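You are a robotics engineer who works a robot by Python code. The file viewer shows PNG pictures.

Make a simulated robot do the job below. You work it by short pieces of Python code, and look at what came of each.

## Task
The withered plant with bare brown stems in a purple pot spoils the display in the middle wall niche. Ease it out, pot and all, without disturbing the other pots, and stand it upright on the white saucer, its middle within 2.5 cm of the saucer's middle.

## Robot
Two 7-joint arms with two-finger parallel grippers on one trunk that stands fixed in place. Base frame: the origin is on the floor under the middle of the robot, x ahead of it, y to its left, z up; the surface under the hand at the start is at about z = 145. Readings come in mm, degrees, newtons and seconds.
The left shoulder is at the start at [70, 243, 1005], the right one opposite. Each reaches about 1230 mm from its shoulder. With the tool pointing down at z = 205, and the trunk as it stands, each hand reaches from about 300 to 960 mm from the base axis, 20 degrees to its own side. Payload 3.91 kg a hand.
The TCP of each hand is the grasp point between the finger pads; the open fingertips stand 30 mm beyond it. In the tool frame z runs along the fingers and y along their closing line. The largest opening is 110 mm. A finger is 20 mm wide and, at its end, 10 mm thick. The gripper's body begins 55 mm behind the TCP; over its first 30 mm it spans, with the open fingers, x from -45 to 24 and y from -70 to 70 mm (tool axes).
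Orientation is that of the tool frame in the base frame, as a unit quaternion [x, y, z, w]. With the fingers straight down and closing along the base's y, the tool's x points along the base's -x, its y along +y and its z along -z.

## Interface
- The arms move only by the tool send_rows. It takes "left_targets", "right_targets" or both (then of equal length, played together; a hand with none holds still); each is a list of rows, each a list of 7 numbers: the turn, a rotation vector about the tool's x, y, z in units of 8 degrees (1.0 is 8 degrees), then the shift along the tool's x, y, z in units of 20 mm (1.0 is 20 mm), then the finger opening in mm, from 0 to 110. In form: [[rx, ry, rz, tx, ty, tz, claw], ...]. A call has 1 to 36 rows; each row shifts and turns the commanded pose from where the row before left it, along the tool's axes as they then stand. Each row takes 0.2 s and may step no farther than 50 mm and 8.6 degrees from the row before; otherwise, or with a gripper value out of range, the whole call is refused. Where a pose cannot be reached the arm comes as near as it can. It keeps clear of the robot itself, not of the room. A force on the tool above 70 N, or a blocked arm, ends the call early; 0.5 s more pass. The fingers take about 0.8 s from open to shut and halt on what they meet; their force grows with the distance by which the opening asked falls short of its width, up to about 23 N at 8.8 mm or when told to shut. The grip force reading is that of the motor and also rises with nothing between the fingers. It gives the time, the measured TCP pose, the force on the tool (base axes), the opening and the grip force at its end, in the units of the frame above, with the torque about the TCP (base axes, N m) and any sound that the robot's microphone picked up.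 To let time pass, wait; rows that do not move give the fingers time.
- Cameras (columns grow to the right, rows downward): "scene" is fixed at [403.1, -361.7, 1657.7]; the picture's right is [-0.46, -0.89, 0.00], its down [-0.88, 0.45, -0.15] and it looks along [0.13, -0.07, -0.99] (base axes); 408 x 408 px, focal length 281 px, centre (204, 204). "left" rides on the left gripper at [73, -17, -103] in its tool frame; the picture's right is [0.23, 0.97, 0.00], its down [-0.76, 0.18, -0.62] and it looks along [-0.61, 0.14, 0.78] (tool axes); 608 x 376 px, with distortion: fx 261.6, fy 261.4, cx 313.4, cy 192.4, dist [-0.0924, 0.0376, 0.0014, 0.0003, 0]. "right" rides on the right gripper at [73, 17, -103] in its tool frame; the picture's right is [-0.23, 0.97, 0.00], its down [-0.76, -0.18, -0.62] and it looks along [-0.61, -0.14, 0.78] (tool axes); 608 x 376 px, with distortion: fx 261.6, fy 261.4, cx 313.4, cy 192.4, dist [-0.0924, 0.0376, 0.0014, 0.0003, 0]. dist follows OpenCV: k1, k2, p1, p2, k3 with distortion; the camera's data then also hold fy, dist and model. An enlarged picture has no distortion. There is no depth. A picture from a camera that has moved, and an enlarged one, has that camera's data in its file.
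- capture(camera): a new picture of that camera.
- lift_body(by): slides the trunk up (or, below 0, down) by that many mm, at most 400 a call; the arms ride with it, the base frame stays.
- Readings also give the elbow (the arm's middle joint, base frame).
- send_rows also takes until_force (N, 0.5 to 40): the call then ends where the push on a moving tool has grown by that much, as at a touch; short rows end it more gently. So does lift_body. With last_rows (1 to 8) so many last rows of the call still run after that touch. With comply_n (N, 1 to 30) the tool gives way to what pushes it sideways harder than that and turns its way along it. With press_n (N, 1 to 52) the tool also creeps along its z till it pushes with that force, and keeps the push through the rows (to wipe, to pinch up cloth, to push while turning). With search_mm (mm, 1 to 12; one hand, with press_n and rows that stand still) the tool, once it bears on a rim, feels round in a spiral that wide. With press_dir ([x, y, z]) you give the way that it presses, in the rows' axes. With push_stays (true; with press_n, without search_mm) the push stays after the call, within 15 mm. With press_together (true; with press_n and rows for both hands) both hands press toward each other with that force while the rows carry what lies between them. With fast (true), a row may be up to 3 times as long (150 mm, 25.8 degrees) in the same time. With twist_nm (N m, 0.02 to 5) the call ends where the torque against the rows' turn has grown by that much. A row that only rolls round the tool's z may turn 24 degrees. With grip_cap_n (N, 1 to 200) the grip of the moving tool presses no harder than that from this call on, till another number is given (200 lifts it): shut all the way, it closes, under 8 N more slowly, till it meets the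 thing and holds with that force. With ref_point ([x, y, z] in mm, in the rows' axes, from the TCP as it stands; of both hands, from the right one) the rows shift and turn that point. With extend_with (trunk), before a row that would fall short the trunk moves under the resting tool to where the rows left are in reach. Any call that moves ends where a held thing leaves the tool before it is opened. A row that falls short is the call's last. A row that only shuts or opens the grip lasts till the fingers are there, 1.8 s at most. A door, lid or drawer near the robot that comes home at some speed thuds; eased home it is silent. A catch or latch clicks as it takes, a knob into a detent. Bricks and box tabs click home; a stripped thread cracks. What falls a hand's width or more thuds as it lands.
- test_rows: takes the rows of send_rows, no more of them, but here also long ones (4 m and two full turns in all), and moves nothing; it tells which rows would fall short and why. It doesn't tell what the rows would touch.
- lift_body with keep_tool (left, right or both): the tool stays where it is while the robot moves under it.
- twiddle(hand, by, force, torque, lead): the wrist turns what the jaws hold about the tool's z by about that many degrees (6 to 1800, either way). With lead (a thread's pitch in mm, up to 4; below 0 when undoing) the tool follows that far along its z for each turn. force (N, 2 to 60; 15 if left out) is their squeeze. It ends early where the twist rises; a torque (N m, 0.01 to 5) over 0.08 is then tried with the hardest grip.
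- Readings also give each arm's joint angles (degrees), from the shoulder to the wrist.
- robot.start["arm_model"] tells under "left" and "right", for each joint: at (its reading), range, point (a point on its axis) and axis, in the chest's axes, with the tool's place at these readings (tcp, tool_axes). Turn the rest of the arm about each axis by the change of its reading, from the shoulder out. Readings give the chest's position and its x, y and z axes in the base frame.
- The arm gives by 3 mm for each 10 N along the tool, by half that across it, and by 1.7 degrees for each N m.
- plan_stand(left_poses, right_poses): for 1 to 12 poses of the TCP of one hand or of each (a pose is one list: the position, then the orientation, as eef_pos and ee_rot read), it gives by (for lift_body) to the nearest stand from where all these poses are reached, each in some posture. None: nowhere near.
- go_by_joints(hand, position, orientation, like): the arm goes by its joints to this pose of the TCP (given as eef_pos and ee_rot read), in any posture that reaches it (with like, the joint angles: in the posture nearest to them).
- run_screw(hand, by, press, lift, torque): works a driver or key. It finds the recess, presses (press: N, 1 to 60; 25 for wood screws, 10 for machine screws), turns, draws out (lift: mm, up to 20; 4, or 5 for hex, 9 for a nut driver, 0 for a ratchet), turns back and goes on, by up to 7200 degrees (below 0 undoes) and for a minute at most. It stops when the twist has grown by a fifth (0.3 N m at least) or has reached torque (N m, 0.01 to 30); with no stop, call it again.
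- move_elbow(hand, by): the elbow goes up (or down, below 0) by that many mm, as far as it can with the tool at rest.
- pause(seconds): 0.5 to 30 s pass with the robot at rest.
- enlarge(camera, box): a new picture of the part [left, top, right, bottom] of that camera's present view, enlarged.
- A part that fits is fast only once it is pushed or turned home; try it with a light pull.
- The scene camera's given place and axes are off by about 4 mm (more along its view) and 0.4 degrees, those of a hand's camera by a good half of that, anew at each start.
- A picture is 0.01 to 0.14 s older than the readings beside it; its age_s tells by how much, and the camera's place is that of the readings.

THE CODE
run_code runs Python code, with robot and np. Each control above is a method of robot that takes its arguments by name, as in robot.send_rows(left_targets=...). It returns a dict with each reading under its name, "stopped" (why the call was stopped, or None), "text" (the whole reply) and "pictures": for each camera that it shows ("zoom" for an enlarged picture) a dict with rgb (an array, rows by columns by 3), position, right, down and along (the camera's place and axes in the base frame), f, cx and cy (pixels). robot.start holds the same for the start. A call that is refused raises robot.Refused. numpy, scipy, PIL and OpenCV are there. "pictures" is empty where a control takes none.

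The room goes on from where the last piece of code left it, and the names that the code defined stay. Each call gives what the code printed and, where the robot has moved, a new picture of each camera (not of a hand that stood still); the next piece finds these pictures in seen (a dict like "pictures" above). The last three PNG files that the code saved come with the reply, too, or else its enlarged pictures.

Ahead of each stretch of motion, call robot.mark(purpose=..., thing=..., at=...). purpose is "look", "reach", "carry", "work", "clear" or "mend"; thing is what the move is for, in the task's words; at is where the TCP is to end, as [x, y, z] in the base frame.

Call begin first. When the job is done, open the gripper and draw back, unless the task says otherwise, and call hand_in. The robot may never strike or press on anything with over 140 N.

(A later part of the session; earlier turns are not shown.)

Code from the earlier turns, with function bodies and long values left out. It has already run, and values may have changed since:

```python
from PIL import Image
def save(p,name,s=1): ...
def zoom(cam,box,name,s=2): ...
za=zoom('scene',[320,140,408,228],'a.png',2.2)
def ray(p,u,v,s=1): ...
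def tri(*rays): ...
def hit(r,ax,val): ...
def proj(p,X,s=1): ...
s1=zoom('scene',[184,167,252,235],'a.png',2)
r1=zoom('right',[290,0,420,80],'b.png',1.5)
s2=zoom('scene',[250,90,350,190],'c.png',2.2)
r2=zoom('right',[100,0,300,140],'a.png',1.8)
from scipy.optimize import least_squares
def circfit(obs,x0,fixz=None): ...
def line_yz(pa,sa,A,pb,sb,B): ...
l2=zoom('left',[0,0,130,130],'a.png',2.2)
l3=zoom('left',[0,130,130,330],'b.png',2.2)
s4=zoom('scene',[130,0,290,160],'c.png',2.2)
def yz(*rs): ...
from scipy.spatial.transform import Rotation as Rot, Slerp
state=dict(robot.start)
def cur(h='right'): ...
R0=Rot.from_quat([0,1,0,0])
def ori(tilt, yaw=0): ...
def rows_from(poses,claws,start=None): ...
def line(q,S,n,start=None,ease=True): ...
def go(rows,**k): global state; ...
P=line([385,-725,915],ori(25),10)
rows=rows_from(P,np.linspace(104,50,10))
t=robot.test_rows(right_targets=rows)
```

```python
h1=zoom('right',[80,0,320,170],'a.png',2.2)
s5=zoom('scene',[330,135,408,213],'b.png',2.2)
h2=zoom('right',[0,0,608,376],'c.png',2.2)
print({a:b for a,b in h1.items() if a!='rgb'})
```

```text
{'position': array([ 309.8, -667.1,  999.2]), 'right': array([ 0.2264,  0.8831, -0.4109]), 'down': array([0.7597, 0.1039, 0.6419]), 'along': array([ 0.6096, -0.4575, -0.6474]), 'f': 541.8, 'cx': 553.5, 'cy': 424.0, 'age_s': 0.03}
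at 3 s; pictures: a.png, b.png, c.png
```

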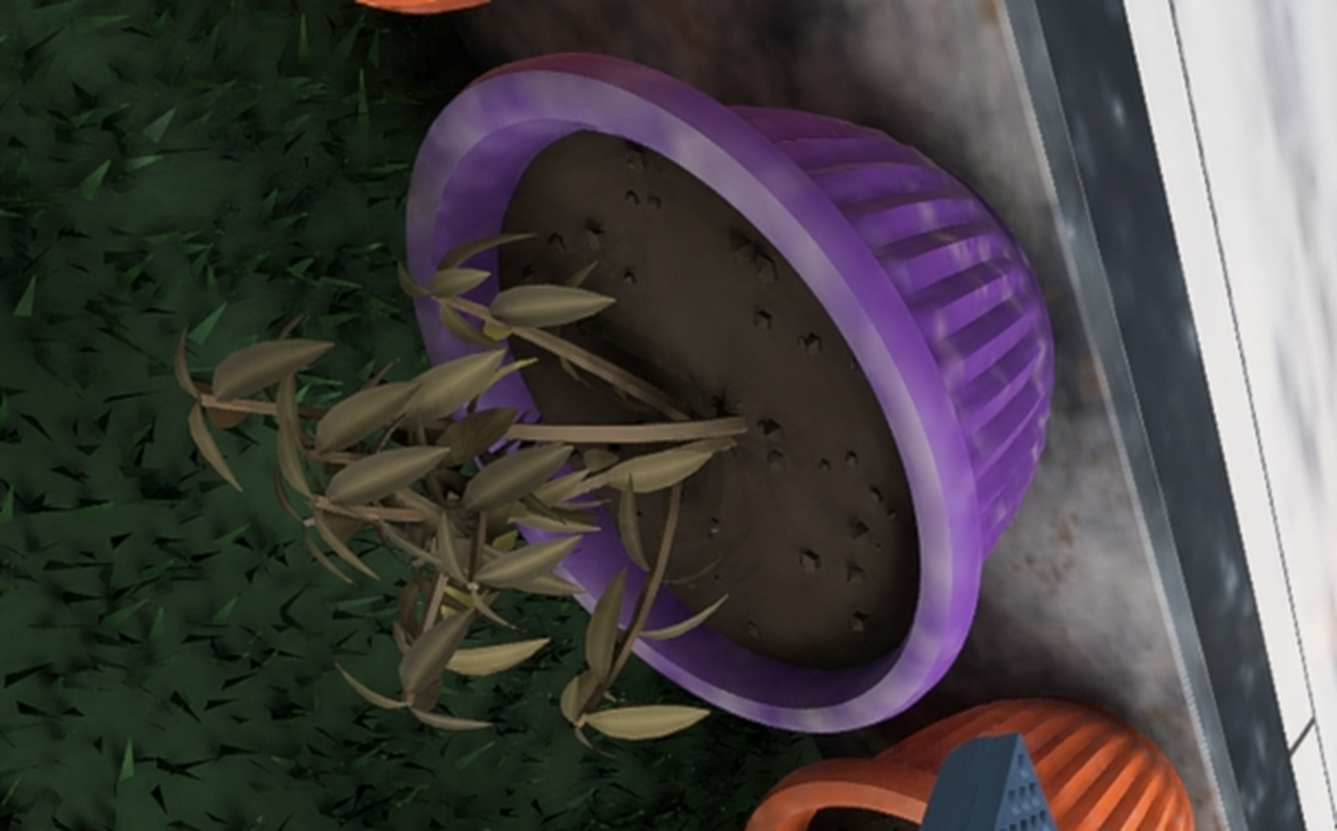

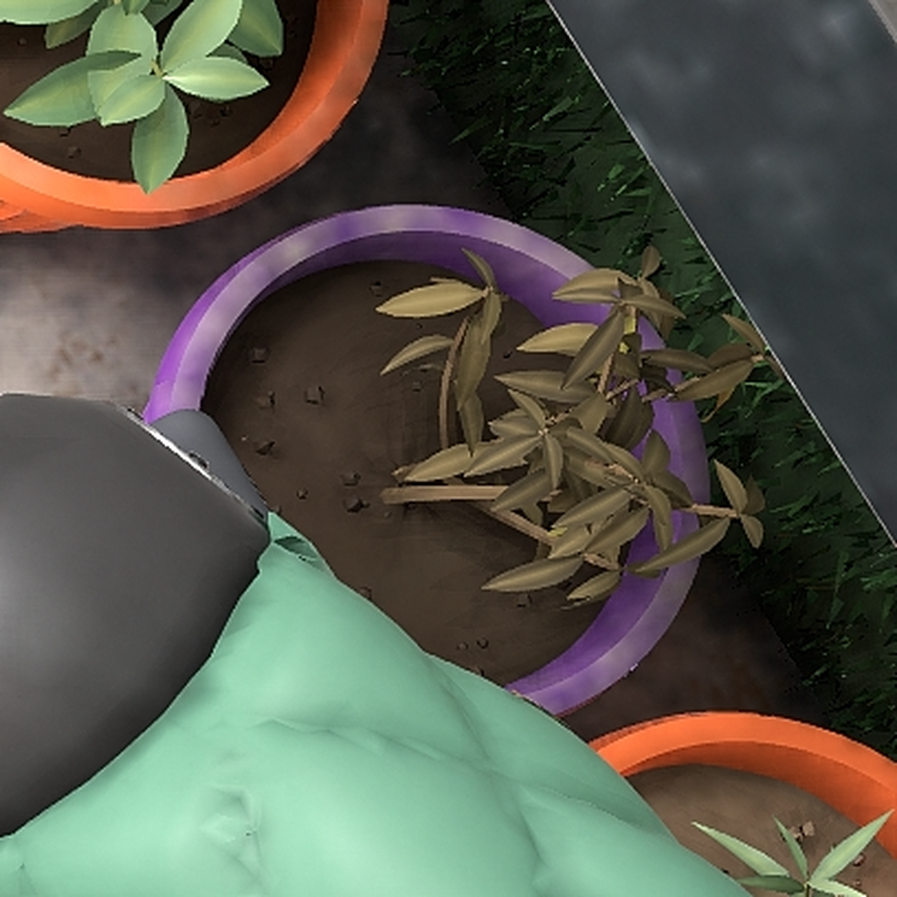

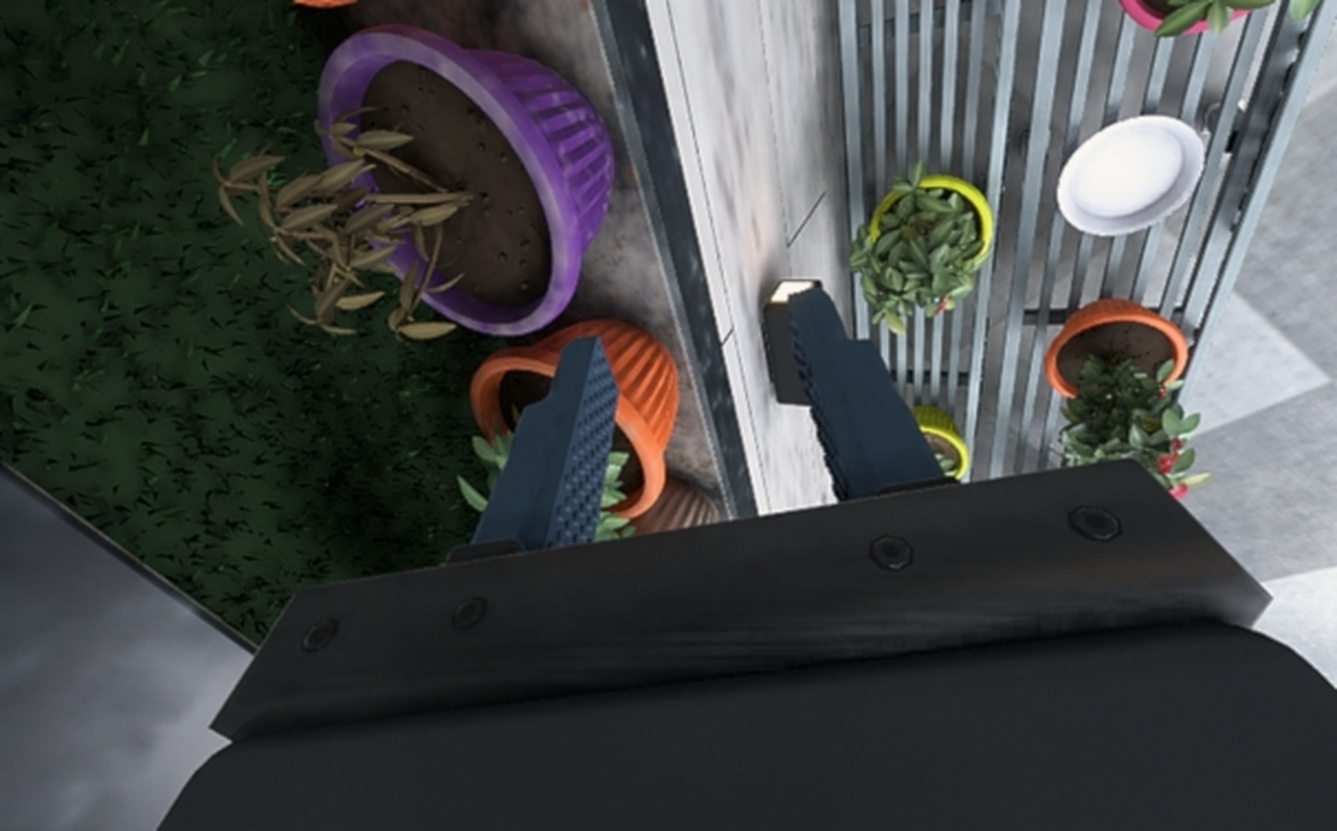

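```python
print('seam top',tri(ray(r2,531,346,1.8),ray(h1,1292,755,2.2)),tri(ray(s2,464,483,2.2),ray(h1,1292,755,2.2)))
print('seam bot',tri(ray(r2,550,335,1.8),ray(h1,1313,720,2.2)),tri(ray(s2,444,504,2.2),ray(h1,1313,720,2.2)))
print('seam2 top',tri(ray(r2,671,252,1.8),ray(h2,789,246,2.2)),tri(ray(s2,316,637,2.2),ray(h2,789,246,2.2)))
print('seam2 bot',tri(ray(r2,746,205,1.8),ray(h2,825,193,2.2)),tri(ray(s2,228,735,2.2),ray(h2,825,193,2.2)))
hin=[(440,230),(460,160),(510,125),(580,122),(650,147),(720,198),(790,275),(850,355),(900,460),(920,570),(910,640),(870,690),(820,708),(760,700),(700,672),(650,640)]
sin1=[(378,180),(310,232),(277,330),(290,420),(330,490),(400,545),(480,567),(560,560),(620,535),(672,493)]
sin2=[(203,400),(230,330),(290,265),(350,238),(420,231),(500,248),(670,440),(672,540),(640,610),(580,670),(525,692)]
print('inner rim',circfit([(h1,2.2,hin),(za,2.2,sin1),(s5,2.2,sin2)],[364,-940,780,67]))
print('stem',tri(ray(h1,745,426,2.2),ray(s5,385,495,2.2)))
print('pebbles',tri(ray(h1,769,428,2.2),ray(s5,353,504,2.2)),tri(ray(h1,810,559,2.2),ray(s5,314,394,2.2)),tri(ray(h1,858,622,2.2),ray(s5,259,354,2.2)),tri(ray(h1,854,571,2.2),ray(s5,265,399,2.2)))
print('tips',tri(ray(h1,200,400,2.2),ray(s5,740,514,2.2)),tri(ray(h1,580,722,2.2),ray(s5,488,291,2.2)),tri(ray(h1,708,712,2.2),ray(s5,377,310,2.2)),tri(ray(h1,473,586,2.2),ray(s5,543,432,2.2)),tri(ray(h1,318,502,2.2),ray(s5,638,482,2.2)))
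print('saucer',circfit([(s1,2,[(227,390),(535,390),(380,237),(382,541),(272,281),(490,282),(490,497),(272,497)]),(h2,2.2,[(1057,192),(1204,160),(1150,115),(1110,236),(1085,140),(1180,207)])],[570,-480,300,60]))
```

```text
seam top (array([ 591.1, -897. ,  574.7]), [1.0, 1.0]) (array([ 586.6, -895. ,  582.1]), [0.8, 0.8])
seam bot (array([ 592.8, -900.9,  541.5]), [0.1, 0.1]) (array([ 587.4, -897.2,  550.6]), [0.9, 0.9])
seam2 top (array([ 591. , -901. ,  338.4]), [0.8, 0.8]) (array([ 588.2, -898.3,  345.2]), [0.5, 0.5])
seam2 bot (array([ 591.1, -900.8,  148.8]), [0.0, 0.0]) (array([ 584.8, -894.8,  166.2]), [1.2, 1.2])
inner rim (array([ 365.5, -920.1,  798.9,   66. ]), np.float64(3.11))
stem (array([ 364.6, -913.4,  782. ]), [2.1, 2.1])
pebbles (array([ 365.9, -903.7,  783.4]), [1.3, 1.3]) (array([ 398. , -909.8,  784. ]), [1.8, 1.8]) (array([ 414.6, -900.8,  786.2]), [1.8, 1.8]) (array([ 402.7, -898.1,  782.4]), [1.4, 1.4])
tips (array([ 324.4, -929.4,  877.9]), [1.3, 1.3]) (array([ 401.5, -918.1,  857.2]), [1.9, 1.9]) (array([ 410.3, -902.6,  838. ]), [1.9, 1.9]) (array([ 364.1, -902.8,  869.2]), [1.6, 1.6]) (array([ 342.8, -909.1,  881.1]), [1.1, 1.1])
saucer (array([ 598.5, -533.1,  172.6,   69. ]), np.float64(2.09))
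at 3 s; pictures: none, as the robot has not moved
```

```python
from PIL import ImageDraw
def adj(p,x):
    q=dict(p); B=np.array([p['right'],p['down'],p['along']],float).T
    U,_,Vt=np.linalg.svd(B);B=U@Vt
    q['position']=np.array(p['position'])+B@x[:3]
    B2=B@Rot.from_rotvec(x[3:6],degrees=True).as_matrix()
    q['right'],q['down'],q['along']=B2.T
    return q
V={'s1':(s1,2,0),'s2':(s2,2.2,0),'za':(za,2.2,0),'s5':(s5,2.2,0),'r1':(r1,1.5,1),'r2':(r2,1.8,1),'h1':(h1,2.2,1),'h2':(h2,2.2,1)}
PTS={'seamtop':{'s2':(464,483),'r2':(531,346),'h1':(1292,755)},'seambot':{'s2':(444,504),'r2':(550,335),'h1':(1313,720)},
's2top':{'s2':(316,637),'r2':(671,252),'h2':(789,246)},'s2bot':{'s2':(228,735),'r2':(746,205),'h2':(825,193)},
'stem':{'h1':(745,426),'s5':(385,495)},'p1':{'h1':(769,428),'s5':(353,504)},'p2':{'h1':(810,559),'s5':(314,394)},'p3':{'h1':(858,622),'s5':(259,354)},'p4':{'h1':(854,571),'s5':(265,399)},
't1':{'h1':(200,400),'s5':(740,514)},'t2':{'h1':(580,722),'s5':(488,291)},'t3':{'h1':(708,712),'s5':(377,310)},'t4':{'h1':(473,586),'s5':(543,432)},'t5':{'h1':(318,502),'s5':(638,482)}}
CIR={'rim':([365,-920,799,66],{'h1':hin,'za':sin1,'s5':sin2}),
'saucer':([599,-533,168,69],{'s1':[(227,390),(535,390),(380,237),(382,541),(272,281),(490,282),(490,497),(272,497)],'h2':[(1057,192),(1204,160),(1150,115),(1110,236)],'r1':[(283,110),(582,70),(420,276),(310,0),(571,0),(300,195),(530,222),(350,255),(485,259)]}),
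'orange':([531,-925,795,66],{'s2':[(645,300),(632,360),(640,410),(665,460),(710,510),(760,536),(810,545),(880,537)],'r2':[(0,47),(70,98),(140,158),(205,238),(250,320),(274,410),(270,470),(245,520)]})}
def bundle():
    names=list(CIR)
    def res(x,out=False):
        C={k:adj(p,x[6*c:6*c+6]) for k,(p,s,c) in V.items()}
        r=list(x[:12]/np.array([3,3,5,.3,.3,.3,1.7,1.7,1.7,.17,.17,.17])); o={}
        for n,ob in PTS.items():
            rs=[ray(C[k],*uv,V[k][1]) for k,uv in ob.items()]
            A=sum(np.eye(3)-np.outer(d,d) for _,d in rs);b=sum((np.eye(3)-np.outer(d,d))@oo for oo,d in rs);X=np.linalg.solve(A,b);o[n]=X.round(1)
            for oo,d in rs: r+=list(np.cross(X-oo,d)/np.linalg.norm(X-oo)/0.0015)
        for i,n in enumerate(names):
            c=x[12+4*i:16+4*i];o[n]=c.round(1)
            for k,pts in CIR[n][1].items():
                for uv in pts:
                    oo,d=ray(C[k],*uv,V[k][1]);X=oo+d*(c[2]-oo[2])/d[2]
                    r.append((np.hypot(X[0]-c[0],X[1]-c[1])-c[3])/np.linalg.norm(X-oo)/0.003)
        return (o,C) if out else np.array(r)
    f=least_squares(res,np.concatenate([np.zeros(12)]+[CIR[n][0] for n in names]),loss='soft_l1')
    o,C=res(f.x,True);print(f.x[:12].round(2),np.sqrt(np.mean(f.fun**2)));print(o);return f.x,o,C
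xb,O,C=bundle()
def circ(c,r,z,n=120):
    a=np.linspace(0,2*np.pi,n);return np.stack([c[0]+r*np.cos(a),c[1]+r*np.sin(a),np.full(n,z)],1)
def overlay(p,s,curves,name):
    im=Image.fromarray(p['rgb']);im=im.resize((int(im.width*s),int(im.height*s)),Image.LANCZOS);d=ImageDraw.Draw(im)
    for X,col in curves: d.line([tuple(q) for q in proj(p,X,s)],fill=col,width=1)
    im.save(name)
c=O['rim'];zr=c[2]
cv=[(circ(c,c[3],zr),'yellow'),(circ(c,74,zr),'cyan'),(circ(c,75,zr-12),'red'),(circ(c,63,zr-16),'white'),(circ(c,50,zr-110),'lime')]
overlay(C['h1'],2.2,cv,'a.png');overlay(C['za'],2.2,cv,'b.png')
for y in (-870,-880,-890):
    print(y,[hit(ray(C['h1'],*q,2.2),1,y) for q in [(1125,0),(1308,830),(1035,0),(1242,830),(1003,0),(1222,830)]])
print('yz of frame edges',[yz(ray(C['h1'],*a,2.2),ray(C['r2'],*b,1.8)) for a,b in [((1292,755),(531,346)),((1222,750),(460,340)),((1203,750),(440,340))]])
```

```text
[-2.58  1.21  1.97  0.18  0.01  0.01 -0.65  0.19 -0.02 -0.02  0.04 -0.  ] 0.3654426964415988
{'seamtop': array([ 591.1, -897.2,  575.5]), 'seambot': array([ 592.5, -900.8,  542.6]), 's2top': array([ 592.4, -901.9,  336.2]), 's2bot': array([ 591.5, -901. ,  147.1]), 'stem': array([ 365.9, -912. ,  782.6]), 'p1': array([ 367.2, -902.4,  783.9]), 'p2': array([ 399.4, -909.3,  783.6]), 'p3': array([ 416.1, -900.7,  785.3]), 'p4': array([ 404.1, -898. ,  781.6]), 't1': array([ 325.7, -926. ,  879.6]), 't2': array([ 402.6, -916.7,  857.5]), 't3': array([ 411.5, -901.7,  837.9]), 't4': array([ 365.1, -900.6,  870.2]), 't5': array([ 343.9, -906.2,  882.5]), 'rim': array([ 367.1, -918.5,  799.5,   66. ]), 'saucer': array([ 601.3, -533.1,  169.1,   69.1]), 'orange': array([ 530.2, -917.4,  799.6,   64.3])}
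-870 [array([ 309. , -870. ,  627.2]), array([ 594. , -870. ,  627.7]), array([ 303.9, -870. ,  673.3]), array([ 557.4, -870. ,  678.6]), array([ 302.4, -870. ,  687.6]), array([ 547.8, -870. ,  691.8])]
-880 [array([ 308.9, -880. ,  608.8]), array([ 608.1, -880. ,  609.3]), array([ 303.6, -880. ,  657.2]), array([ 569.6, -880. ,  662.7]), array([ 302. , -880. ,  672.2]), array([ 559.6, -880. ,  676.6])]
-890 [array([ 308.9, -890. ,  590.4]), array([ 622.1, -890. ,  591. ]), array([ 303.3, -890. ,  641.1]), array([ 581.9, -890. ,  646.8]), array([ 301.6, -890. ,  656.8]), array([ 571.3, -890. ,  661.4])]
yz of frame edges [array([-880.9,  607.1]), array([-872.1,  674.5]), array([-873.3,  684.9])]
at 3 s; pictures: a.png, b.png
```

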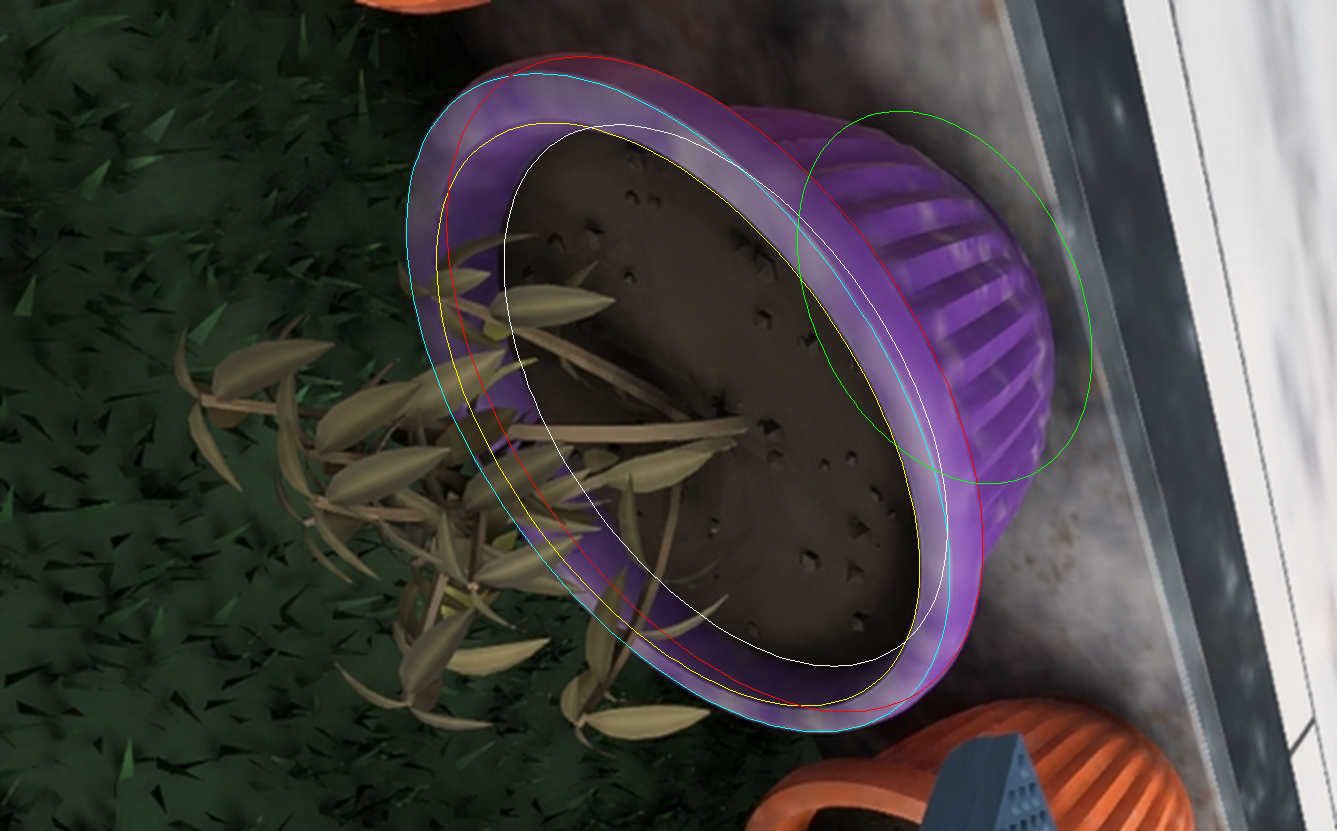

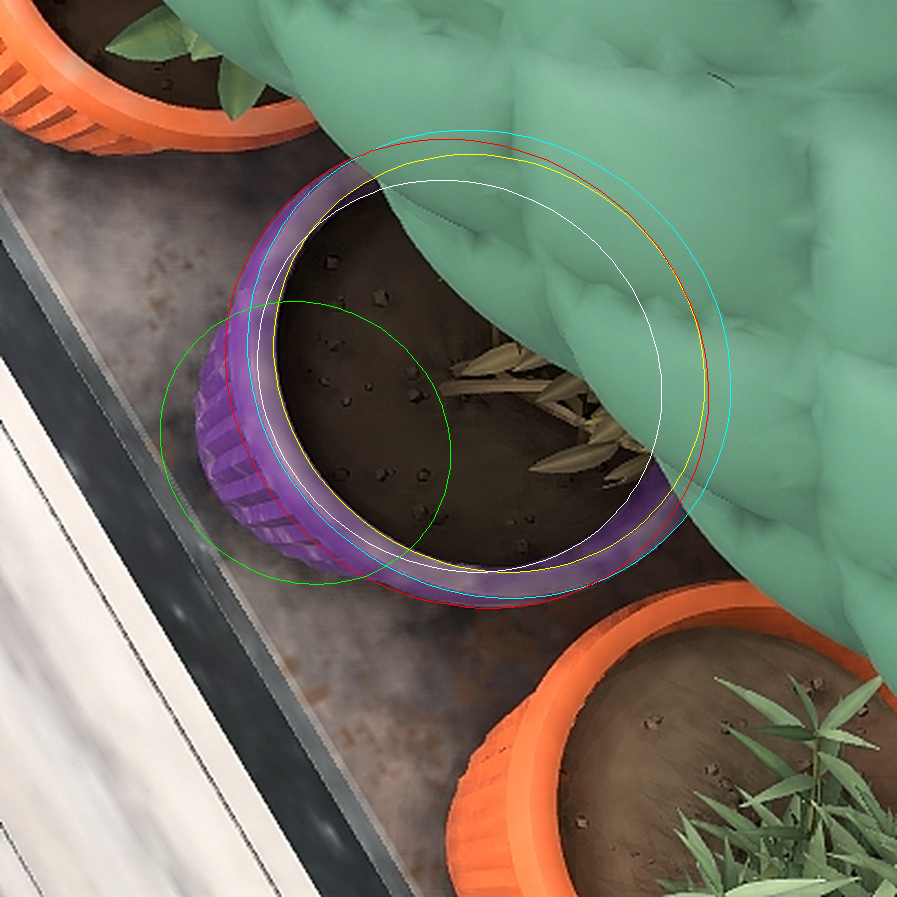

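```python
bp=[(C['h1'],[(940,165),(1000,222),(1040,290),(1055,360),(1048,430)]),(C['za'],[(197,420),(203,465),(225,505),(260,540)])]
for z in (680,690,700,710,720):
    print(z,[[round(float(np.hypot(*(hit(ray(p,*uv,2.2),2,z)[:2]-c[:2]))),1) for uv in pts] for p,pts in bp])
print('upper frame low edge',yz(ray(C['h2'],120,560,2.2),ray(C['s5'],720,280,2.2)))
print('lower frame edges',[yz(ray(C['h1'],*a,2.2),ray(C['s2'],*b,2.2)) for a,b in [((1292,755),(464,483)),((1222,750),(620,645)),((1203,750),(638,640))]])
p,R=cur()
def T(pts): return p+R.apply(np.array(pts,float))
g=state['right_finger_gap']/2
cv=[(T([[10,s*g,-20],[10,s*g,30],[-10,s*g,30],[-10,s*g,-20]]),'yellow') for s in(1,-1)]+[(T([[10,s*g,30],[10,s*(g+10),30],[10,s*(g+10),0]]),'red') for s in(1,-1)]
h3=zoom('right',[200,100,440,260],'b.png',2)
overlay(h3,2.2,cv,'a.png')
```

```text
680 [[36.1, 29.7, 29.8, 33.5, 42.1], [33.7, 31.8, 31.9, 35.3]]
690 [[39.3, 36.3, 36.8, 38.5, 43.2], [37.9, 37.2, 37.1, 39.3]]
700 [[43.7, 43.0, 43.8, 44.0, 45.7], [42.4, 42.5, 42.4, 43.6]]
710 [[48.8, 49.8, 50.8, 50.1, 49.3], [47.1, 47.8, 47.7, 48.1]]
720 [[54.5, 56.7, 57.9, 56.5, 53.8], [51.9, 53.1, 53.0, 52.8]]
upper frame low edge [-869.4  990.4]
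lower frame edges [array([-893.8,  583.4]), array([-858.8,  695.7]), array([-865.8,  696.5])]
at 3 s; pictures: b.png, a.png
```

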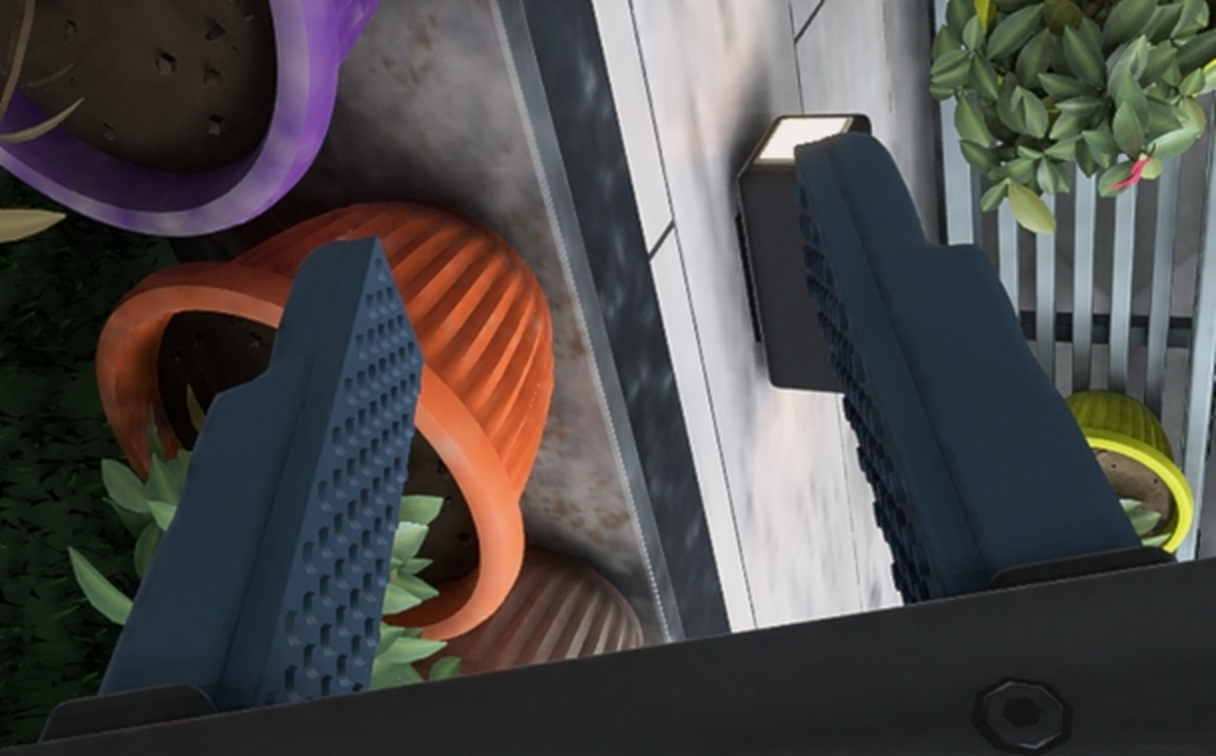

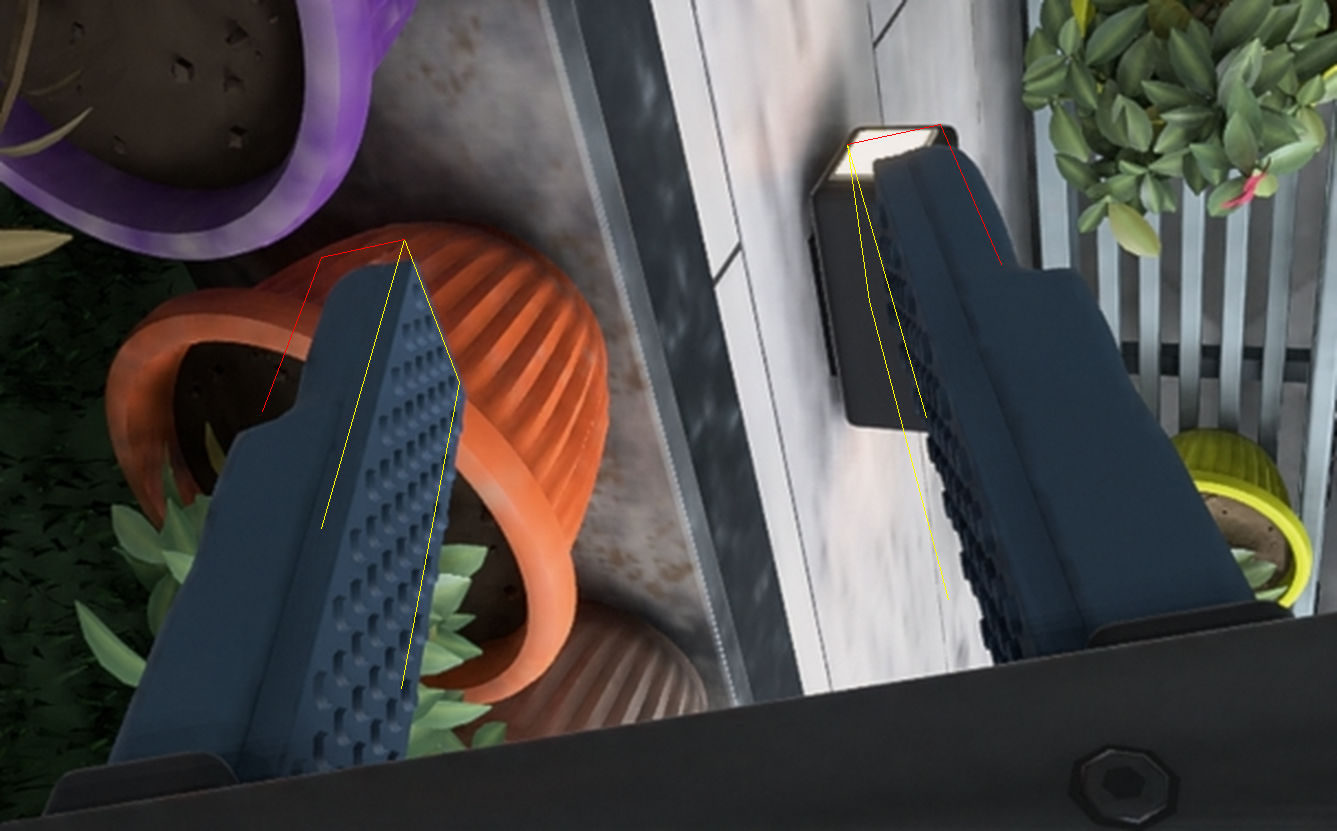

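```python
FING=[(h3,T([10,-g,30]),(410,262)),(h3,T([-10,-g,30]),(466,402)),(h3,T([10,g,30]),(875,162))]
def bundle():
    names=list(CIR)
    def res(x,out=False):
        C={k:adj(p,x[6*c:6*c+6]) for k,(p,s,c) in V.items()}
        r=list(x[:12]/np.array([3,3,5,.3,.3,.3,1.7,1.7,1.7,.2,.2,.2])); o={}
        for pp,X,uv in FING:
            oo,d=ray(adj(pp,x[6:12]),*uv,2.2); r+=list(np.cross(X-oo,d)/0.7)
        for n,ob in PTS.items():
            rs=[ray(C[k],*uv,V[k][1]) for k,uv in ob.items()]
            A=sum(np.eye(3)-np.outer(d,d) for _,d in rs);b=sum((np.eye(3)-np.outer(d,d))@oo for oo,d in rs);X=np.linalg.solve(A,b);o[n]=X.round(1)
            for oo,d in rs: r+=list(np.cross(X-oo,d)/np.linalg.norm(X-oo)/0.0015)
        for i,n in enumerate(names):
            c=x[12+4*i:16+4*i];o[n]=c.round(1)
            for k,pts in CIR[n][1].items():
                for uv in pts:
                    oo,d=ray(C[k],*uv,V[k][1]);X=oo+d*(c[2]-oo[2])/d[2]
                    r.append((np.hypot(X[0]-c[0],X[1]-c[1])-c[3])/np.linalg.norm(X-oo)/0.003)
        return (o,C) if out else np.array(r)
    f=least_squares(res,np.concatenate([np.zeros(12)]+[CIR[n][0] for n in names]),loss='soft_l1')
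    o,C=res(f.x,True);print(f.x[:12].round(2),np.sqrt(np.mean(f.fun**2)));print(o);return f.x,o,C
xb,O,C=bundle()
c=O['rim']
TH=20;G=ori(TH);zt=G.apply([0,0,1]);yt=G.apply([0,1,0])
def grasp_tcp(c,depth=14.5):
    inner=np.array([c[0],c[1]+c[3],c[2]]);outer=np.array([c[0],c[1]+c[3]+9,c[2]-12])
    gap=(outer-inner)@yt
    tip_in=inner+zt*depth/(-zt[2])
    return tip_in+yt*gap/2-zt*30,gap
pg,gap=grasp_tcp(c);print(pg,gap)
pre=pg-zt*45
print(pre)
rows=rows_from(line(pre,G,7),np.linspace(48,36,7))
print(robot.test_rows(right_targets=rows)['text'])
```

```text
[-2.15  1.65  2.35  0.11  0.05 -0.01 -1.31 -2.2   0.53  0.01  0.06 -0.11] 0.42429428216231857
{'seamtop': array([ 589.6, -898.5,  573.1]), 'seambot': array([ 591. , -902. ,  540.1]), 's2top': array([ 590.7, -903.4,  333. ]), 's2bot': array([ 589.7, -902.7,  143. ]), 'stem': array([ 364.3, -913.2,  781.1]), 'p1': array([ 365.6, -903.6,  782.4]), 'p2': array([ 397.8, -910.6,  781.9]), 'p3': array([ 414.6, -902. ,  783.6]), 'p4': array([ 402.6, -899.2,  779.9]), 't1': array([ 324.2, -927.3,  878.2]), 't2': array([ 401.2, -918. ,  855.9]), 't3': array([ 410. , -903. ,  836.2]), 't4': array([ 363.7, -901.8,  868.6]), 't5': array([ 342.4, -907.5,  880.9]), 'rim': array([ 365.5, -919.9,  797.9,   66.1]), 'saucer': array([ 599.1, -533.9,  165.1,   69.2]), 'orange': array([ 529. , -919.3,  796.2,   64.4])}
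[ 365.5        -842.91500127  809.44263983] 12.561475306981201
[ 365.5        -827.52409482  851.72880777]
every row is in reach
at 3 s; pictures: scene
```

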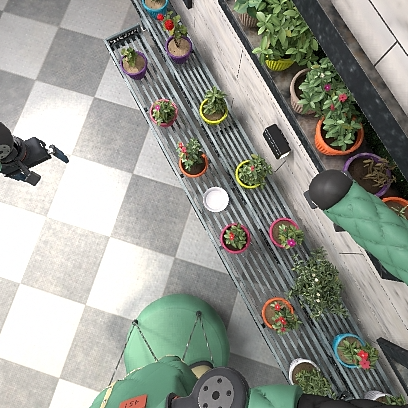

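```python
robot.mark(purpose='reach',thing='withered plant in the purple pot',at=[round(float(v),1) for v in pg])
r=go(rows)
h4=zoom('right',[130,0,430,220],'a.png',2.2)
p,R=cur()
cv=[(circ(c,c[3],c[2]),'yellow'),(circ(c,74,c[2]),'cyan'),(circ(c,75,c[2]-12),'red'),(circ(c,63,c[2]-16),'white')]
overlay(adj(h4,xb[6:12]),2.2,cv,'a.png')
```

```text
{'stopped': None, 'clock': 4.9, 'right_eef_pos': [365.9, -826.7, 856.6], 'right_ee_rot': [0.002, 0.984, -0.176, -0.002], 'right_wrist_force': [0.4, -0.2, 0.9], 'right_torque': [-0.01, 0.0, 0.01], 'right_finger_gap': 36.1, 'right_gripper_force': 0.0, 'right_joint angles': [37.8, 125.9, -59.2, 119.4, 85.8, -65.1, 7.5], 'right_elbow': [-93.5, -702.1, 1245.6], "right joints allow a turn about the tool's z of": [160.0, -180.0], 'chest position': [6.0, -4.3, 1005.1]}
at 5 s; pictures: scene, right, a.png
```

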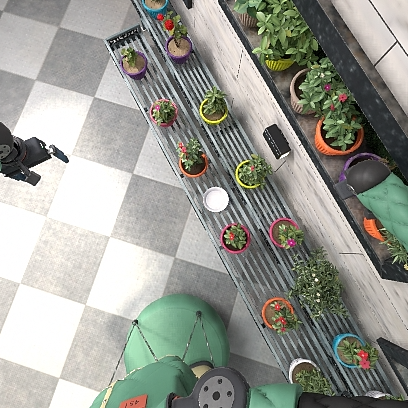

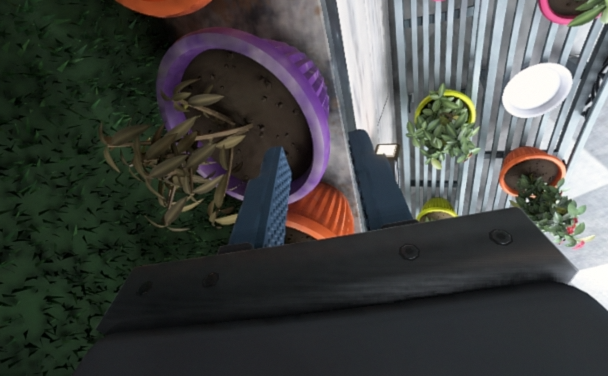

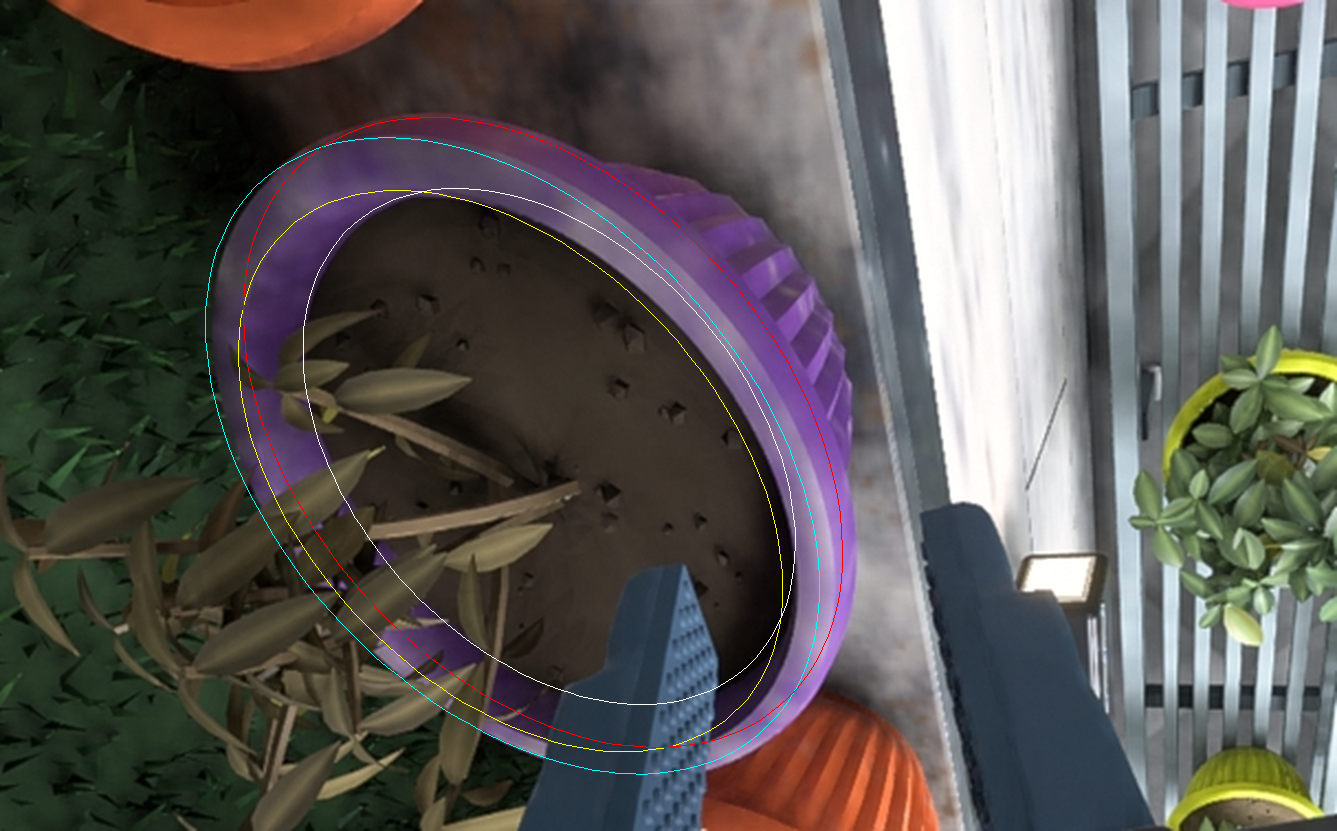

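```python
r=robot.capture(camera='right');print(r['text'])
h4=zoom('right',[130,0,430,220],'a.png',2.2)
print({a:b for a,b in h4.items() if a!='rgb'})
```

```text
taken
{'position': array([ 292.2, -772.9,  947.5]), 'right': array([ 0.2303,  0.9118, -0.3401]), 'down': array([0.7647, 0.0466, 0.6427]), 'along': array([ 0.6018, -0.408 , -0.6865]), 'f': 422.6, 'cx': 362.1, 'cy': 331.3, 'age_s': 0.023}
at 5 s; pictures: a.png
```

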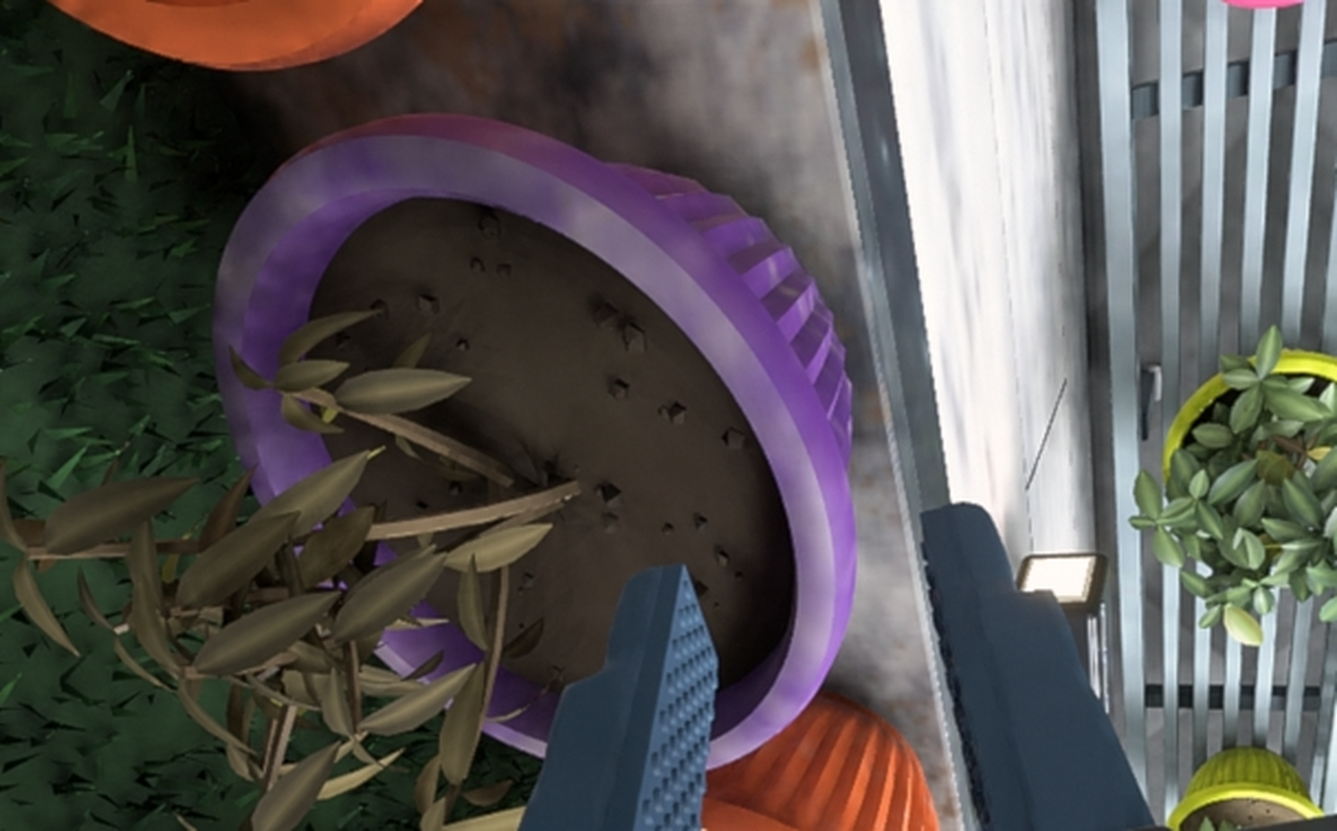

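```python
V['h4']=(h4,2.2,1)
CIR['rim'][1]['h4']=[(247,350),(262,270),(320,208),(400,188),(480,203),(560,236),(640,290),(710,364),(765,455),(794,550),(790,635),(760,700),(720,735),(530,735)]
PTS['stem']['h4']=(578,487);PTS['p1']['h4']=(608,491)
PTS['q1']={'h1':(763,319),'h4':(619,387),'za':(382,474)}
PTS['q2']={'h1':(811,342),'h4':(674,410),'za':(343,473)}
PTS['q3']={'h1':(851,459),'h4':(700,520),'za':(324,381)}
PTS['q4']={'h1':(630,275),'h4':(462,343)}
PTS['q5']={'h1':(875,495),'h4':(722,557)}
PTS['s2top']['h4']=(1029,488);PTS['s2bot']['h4']=(1066,380)
del PTS['q1']['za'],PTS['q2']['za'],PTS['q3']['za']
xb,O,C=bundle()
c=O['rim']
cv=[(circ(c,c[3],c[2]),'yellow'),(circ(c,74,c[2]),'cyan'),(circ(c,75,c[2]-12),'red'),(circ(c,63,c[2]-16),'white')]
overlay(C['h4'],2.2,cv,'a.png');overlay(C['h1'],2.2,cv,'b.png')
print(grasp_tcp(c))
```

```text
[-0.87  2.19  3.52  0.12 -0.09  0.29 -1.48 -1.7  -0.75  0.08  0.15  0.22] 0.49471672094293395
{'seamtop': array([ 587.3, -895.1,  575.7]), 'seambot': array([ 588.8, -898.4,  542.9]), 's2top': array([ 588.1, -897.4,  340. ]), 's2bot': array([ 587.7, -897.4,  147.4]), 'stem': array([ 362.4, -906.2,  785.8]), 'p1': array([ 363.6, -897.7,  786.5]), 'p2': array([ 395.5, -905.1,  785.7]), 'p3': array([ 412.2, -896.9,  787.1]), 'p4': array([ 400.2, -893.9,  783.7]), 't1': array([ 322.5, -921.9,  880.2]), 't2': array([ 398.7, -913.2,  858.2]), 't3': array([ 407.6, -898.3,  838.9]), 't4': array([ 361.6, -896.7,  871. ]), 't5': array([ 340.6, -902.3,  883.1]), 'q1': array([ 341.1, -884.6,  787.9]), 'q2': array([ 347. , -874. ,  787.8]), 'q3': array([ 371.9, -877.1,  786.8]), 'q4': array([ 328.2, -918. ,  787.5]), 'q5': array([ 380.4, -873.9,  787.5]), 'rim': array([ 363.4, -912.9,  802.6,   64.7]), 'saucer': array([ 598.5, -530.4,  172.8,   68.8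]), 'orange': array([ 527.3, -919.9,  794.3,   65.2])}
(array([ 363.4       , -837.31500127,  814.14263983]), np.float64(12.561475306981201))
at 5 s; pictures: a.png, b.png
```

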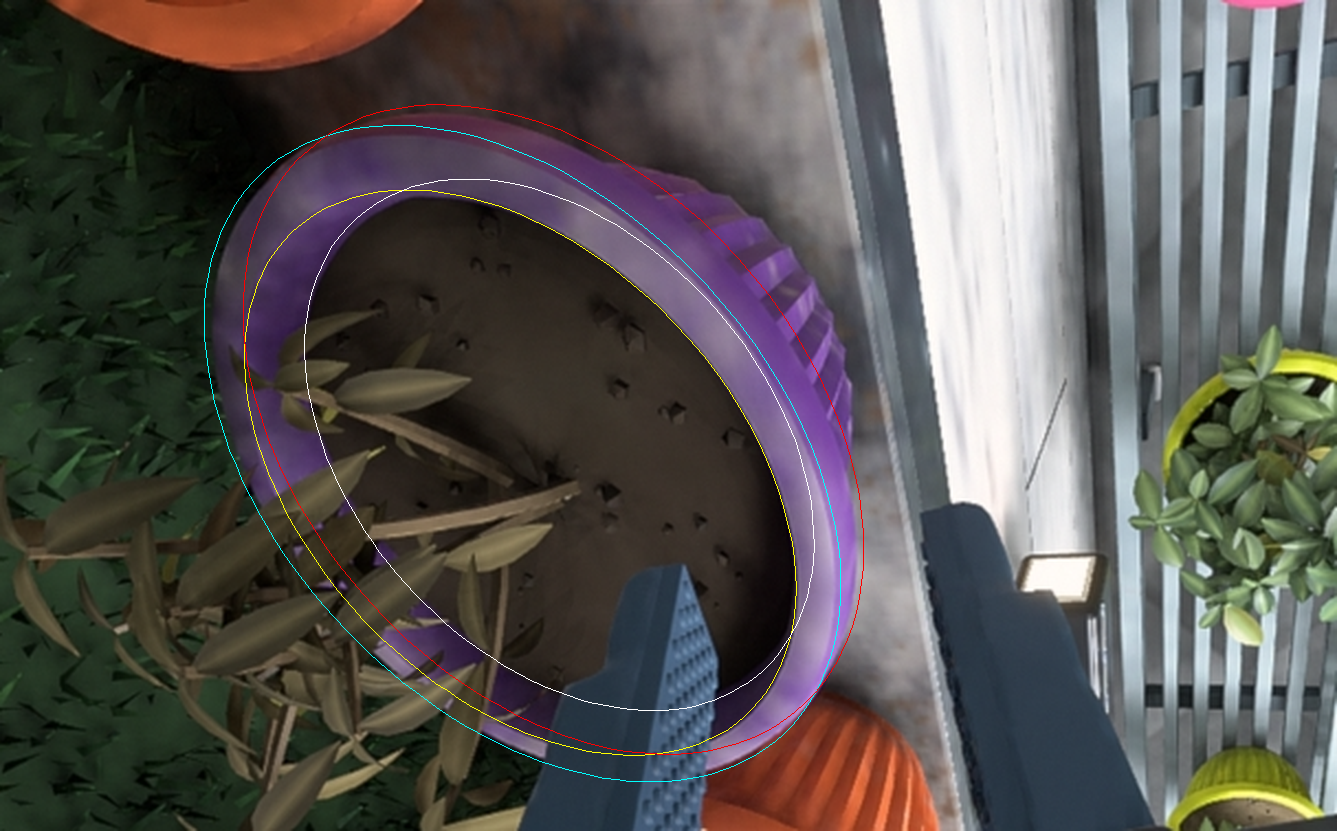

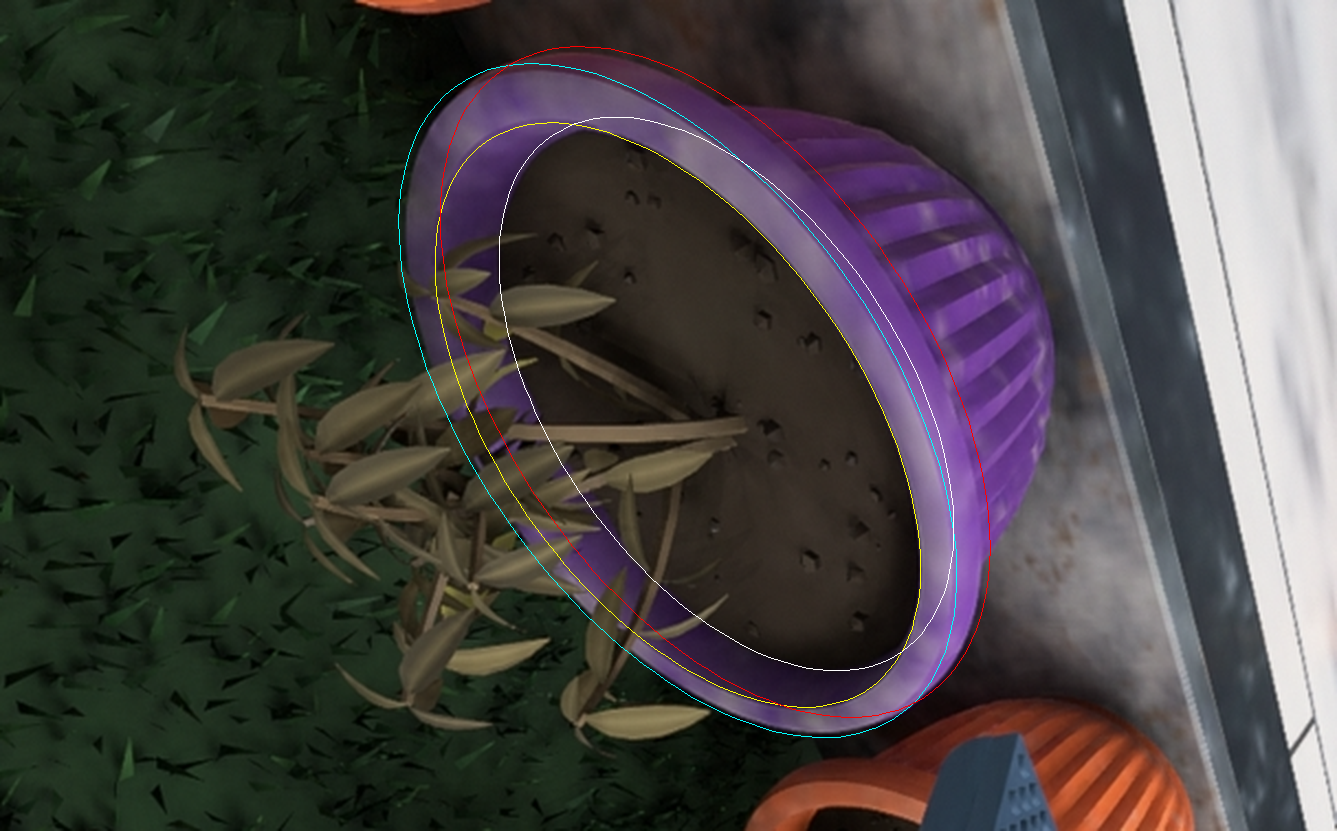

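```python
p,R=cur()
tgt=np.array([364,-841.3,805.0])
rows=rows_from(line(tgt,R,12,ease=False),[32,29,26]+[26]*9)
r=go(rows,until_force=3)
print(r['text'])
h5=zoom('right',[130,0,430,260],'a.png',2.2)
```

```text
{'stopped': "stopped in row 12 (right hand): the force on the tool changed by as much as was asked; the commanded pose now lies on the row's line, as far along as the tool got", 'clock': 7.8, 'right_eef_pos': [363.1, -840.1, 813.2], 'right_ee_rot': [0.002, 0.985, -0.175, -0.004], 'right_wrist_force': [-0.8, 0.3, -0.3], 'right_torque': [0.05, 0.0, -0.02], 'right_finger_gap': 25.9, 'right_gripper_force': 0.0, 'right_joint angles': [36.7, 123.8, -62.8, 117.9, 83.0, -61.6, 8.5], 'right_elbow': [-78.2, -712.4, 1231.4], "right joints allow a turn about the tool's z of": [160.0, -180.0], 'chest position': [6.1, -4.2, 1005.1]}
clock: 7.8
left_eef_pos: [796.0, -62.2, 917.7]
left_ee_rot: [-0.001, 1.0, 0.001, 0.0]
left_wrist_force: [-0.1, -0.6, 0.2]
left_torque: [0.03, 0.01, 0.01]
left_finger_gap: 110.0
left_gripper_force: 0.0
left_joint angles: [77.2, 15.0, -60.4, 90.2, 76.2, -115.4, 68.8]
left_elbow: [593.2, 349.6, 907.7]
right_eef_pos: [363.1, -840.1, 813.2]
right_ee_rot: [0.002, 0.985, -0.175, -0.004]
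right_wrist_force: [-0.8, 0.3, -0.3]
right_torque: [0.05, 0.0, -0.02]
right_finger_gap: 25.9
right_gripper_force: 0.0
right_joint angles: [36.7, 123.8, -62.8, 117.9, 83.0, -61.6, 8.5]
right_elbow: [-78.2, -712.4, 1231.4]
right joints allow a turn about the tool's z of: [160.0, -180.0]
trunk travel left (down, up): [-450.0, 490.0]
chest position: [6.1, -4.2, 1005.1]
chest axes: [[1.0, 0.0001, -0.0067], [0.0, 1.0, 0.0046], [0.0067, -0.0046, 1.0]]
stopped in row 12 (right hand): the force on the tool changed by as much as was asked; the commanded pose now lies on the row's line, as far along as the tool got
clock: 7.8
left_eef_pos: [796.0, -62.2, 917.7]
left_ee_rot: [-0.001, 1.0, 0.001, 0.0]
left_wrist_force: [-0.1, -0.6, 0.2]
left_torque: [0.03, 0.01, 0.01]
left_finger_gap: 110.0
left_gripper_force: 0.0
left_joint angles: [77.2, 15.0, -60.4, 90.2, 76.2, -115.4, 68.8]
left_elbow: [593.2, 349.6, 907.7]
right_eef_pos: [363.1, -840.1, 813.2]
right_ee_rot: [0.002, 0.985, -0.175, -0.004]
right_wrist_force: [-0.8, 0.3, -0.3]
right_torque: [0.05, 0.0, -0.02]
right_finger_gap: 25.9
right_gripper_force: 0.0
right_joint angles: [36.7, 123.8, -62.8, 117.9, 83.0, -61.6, 8.5]
right_elbow: [-78.2, -712.4, 1231.4]
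right joints allow a turn about the tool's z of: [160.0, -180.0]
trunk travel left (down, up): [-450.0, 490.0]
chest position: [6.1, -4.2, 1005.1]
chest axes: [[1.0, 0.0001, -0.0067], [0.0, 1.0, 0.0046], [0.0067, -0.0046, 1.0]]
stopped in row 12 (right hand): the force on the tool changed by as much as was asked; the commanded pose now lies on the row's line, as far along as the tool got
at 8 s; pictures: scene, right, a.png
```

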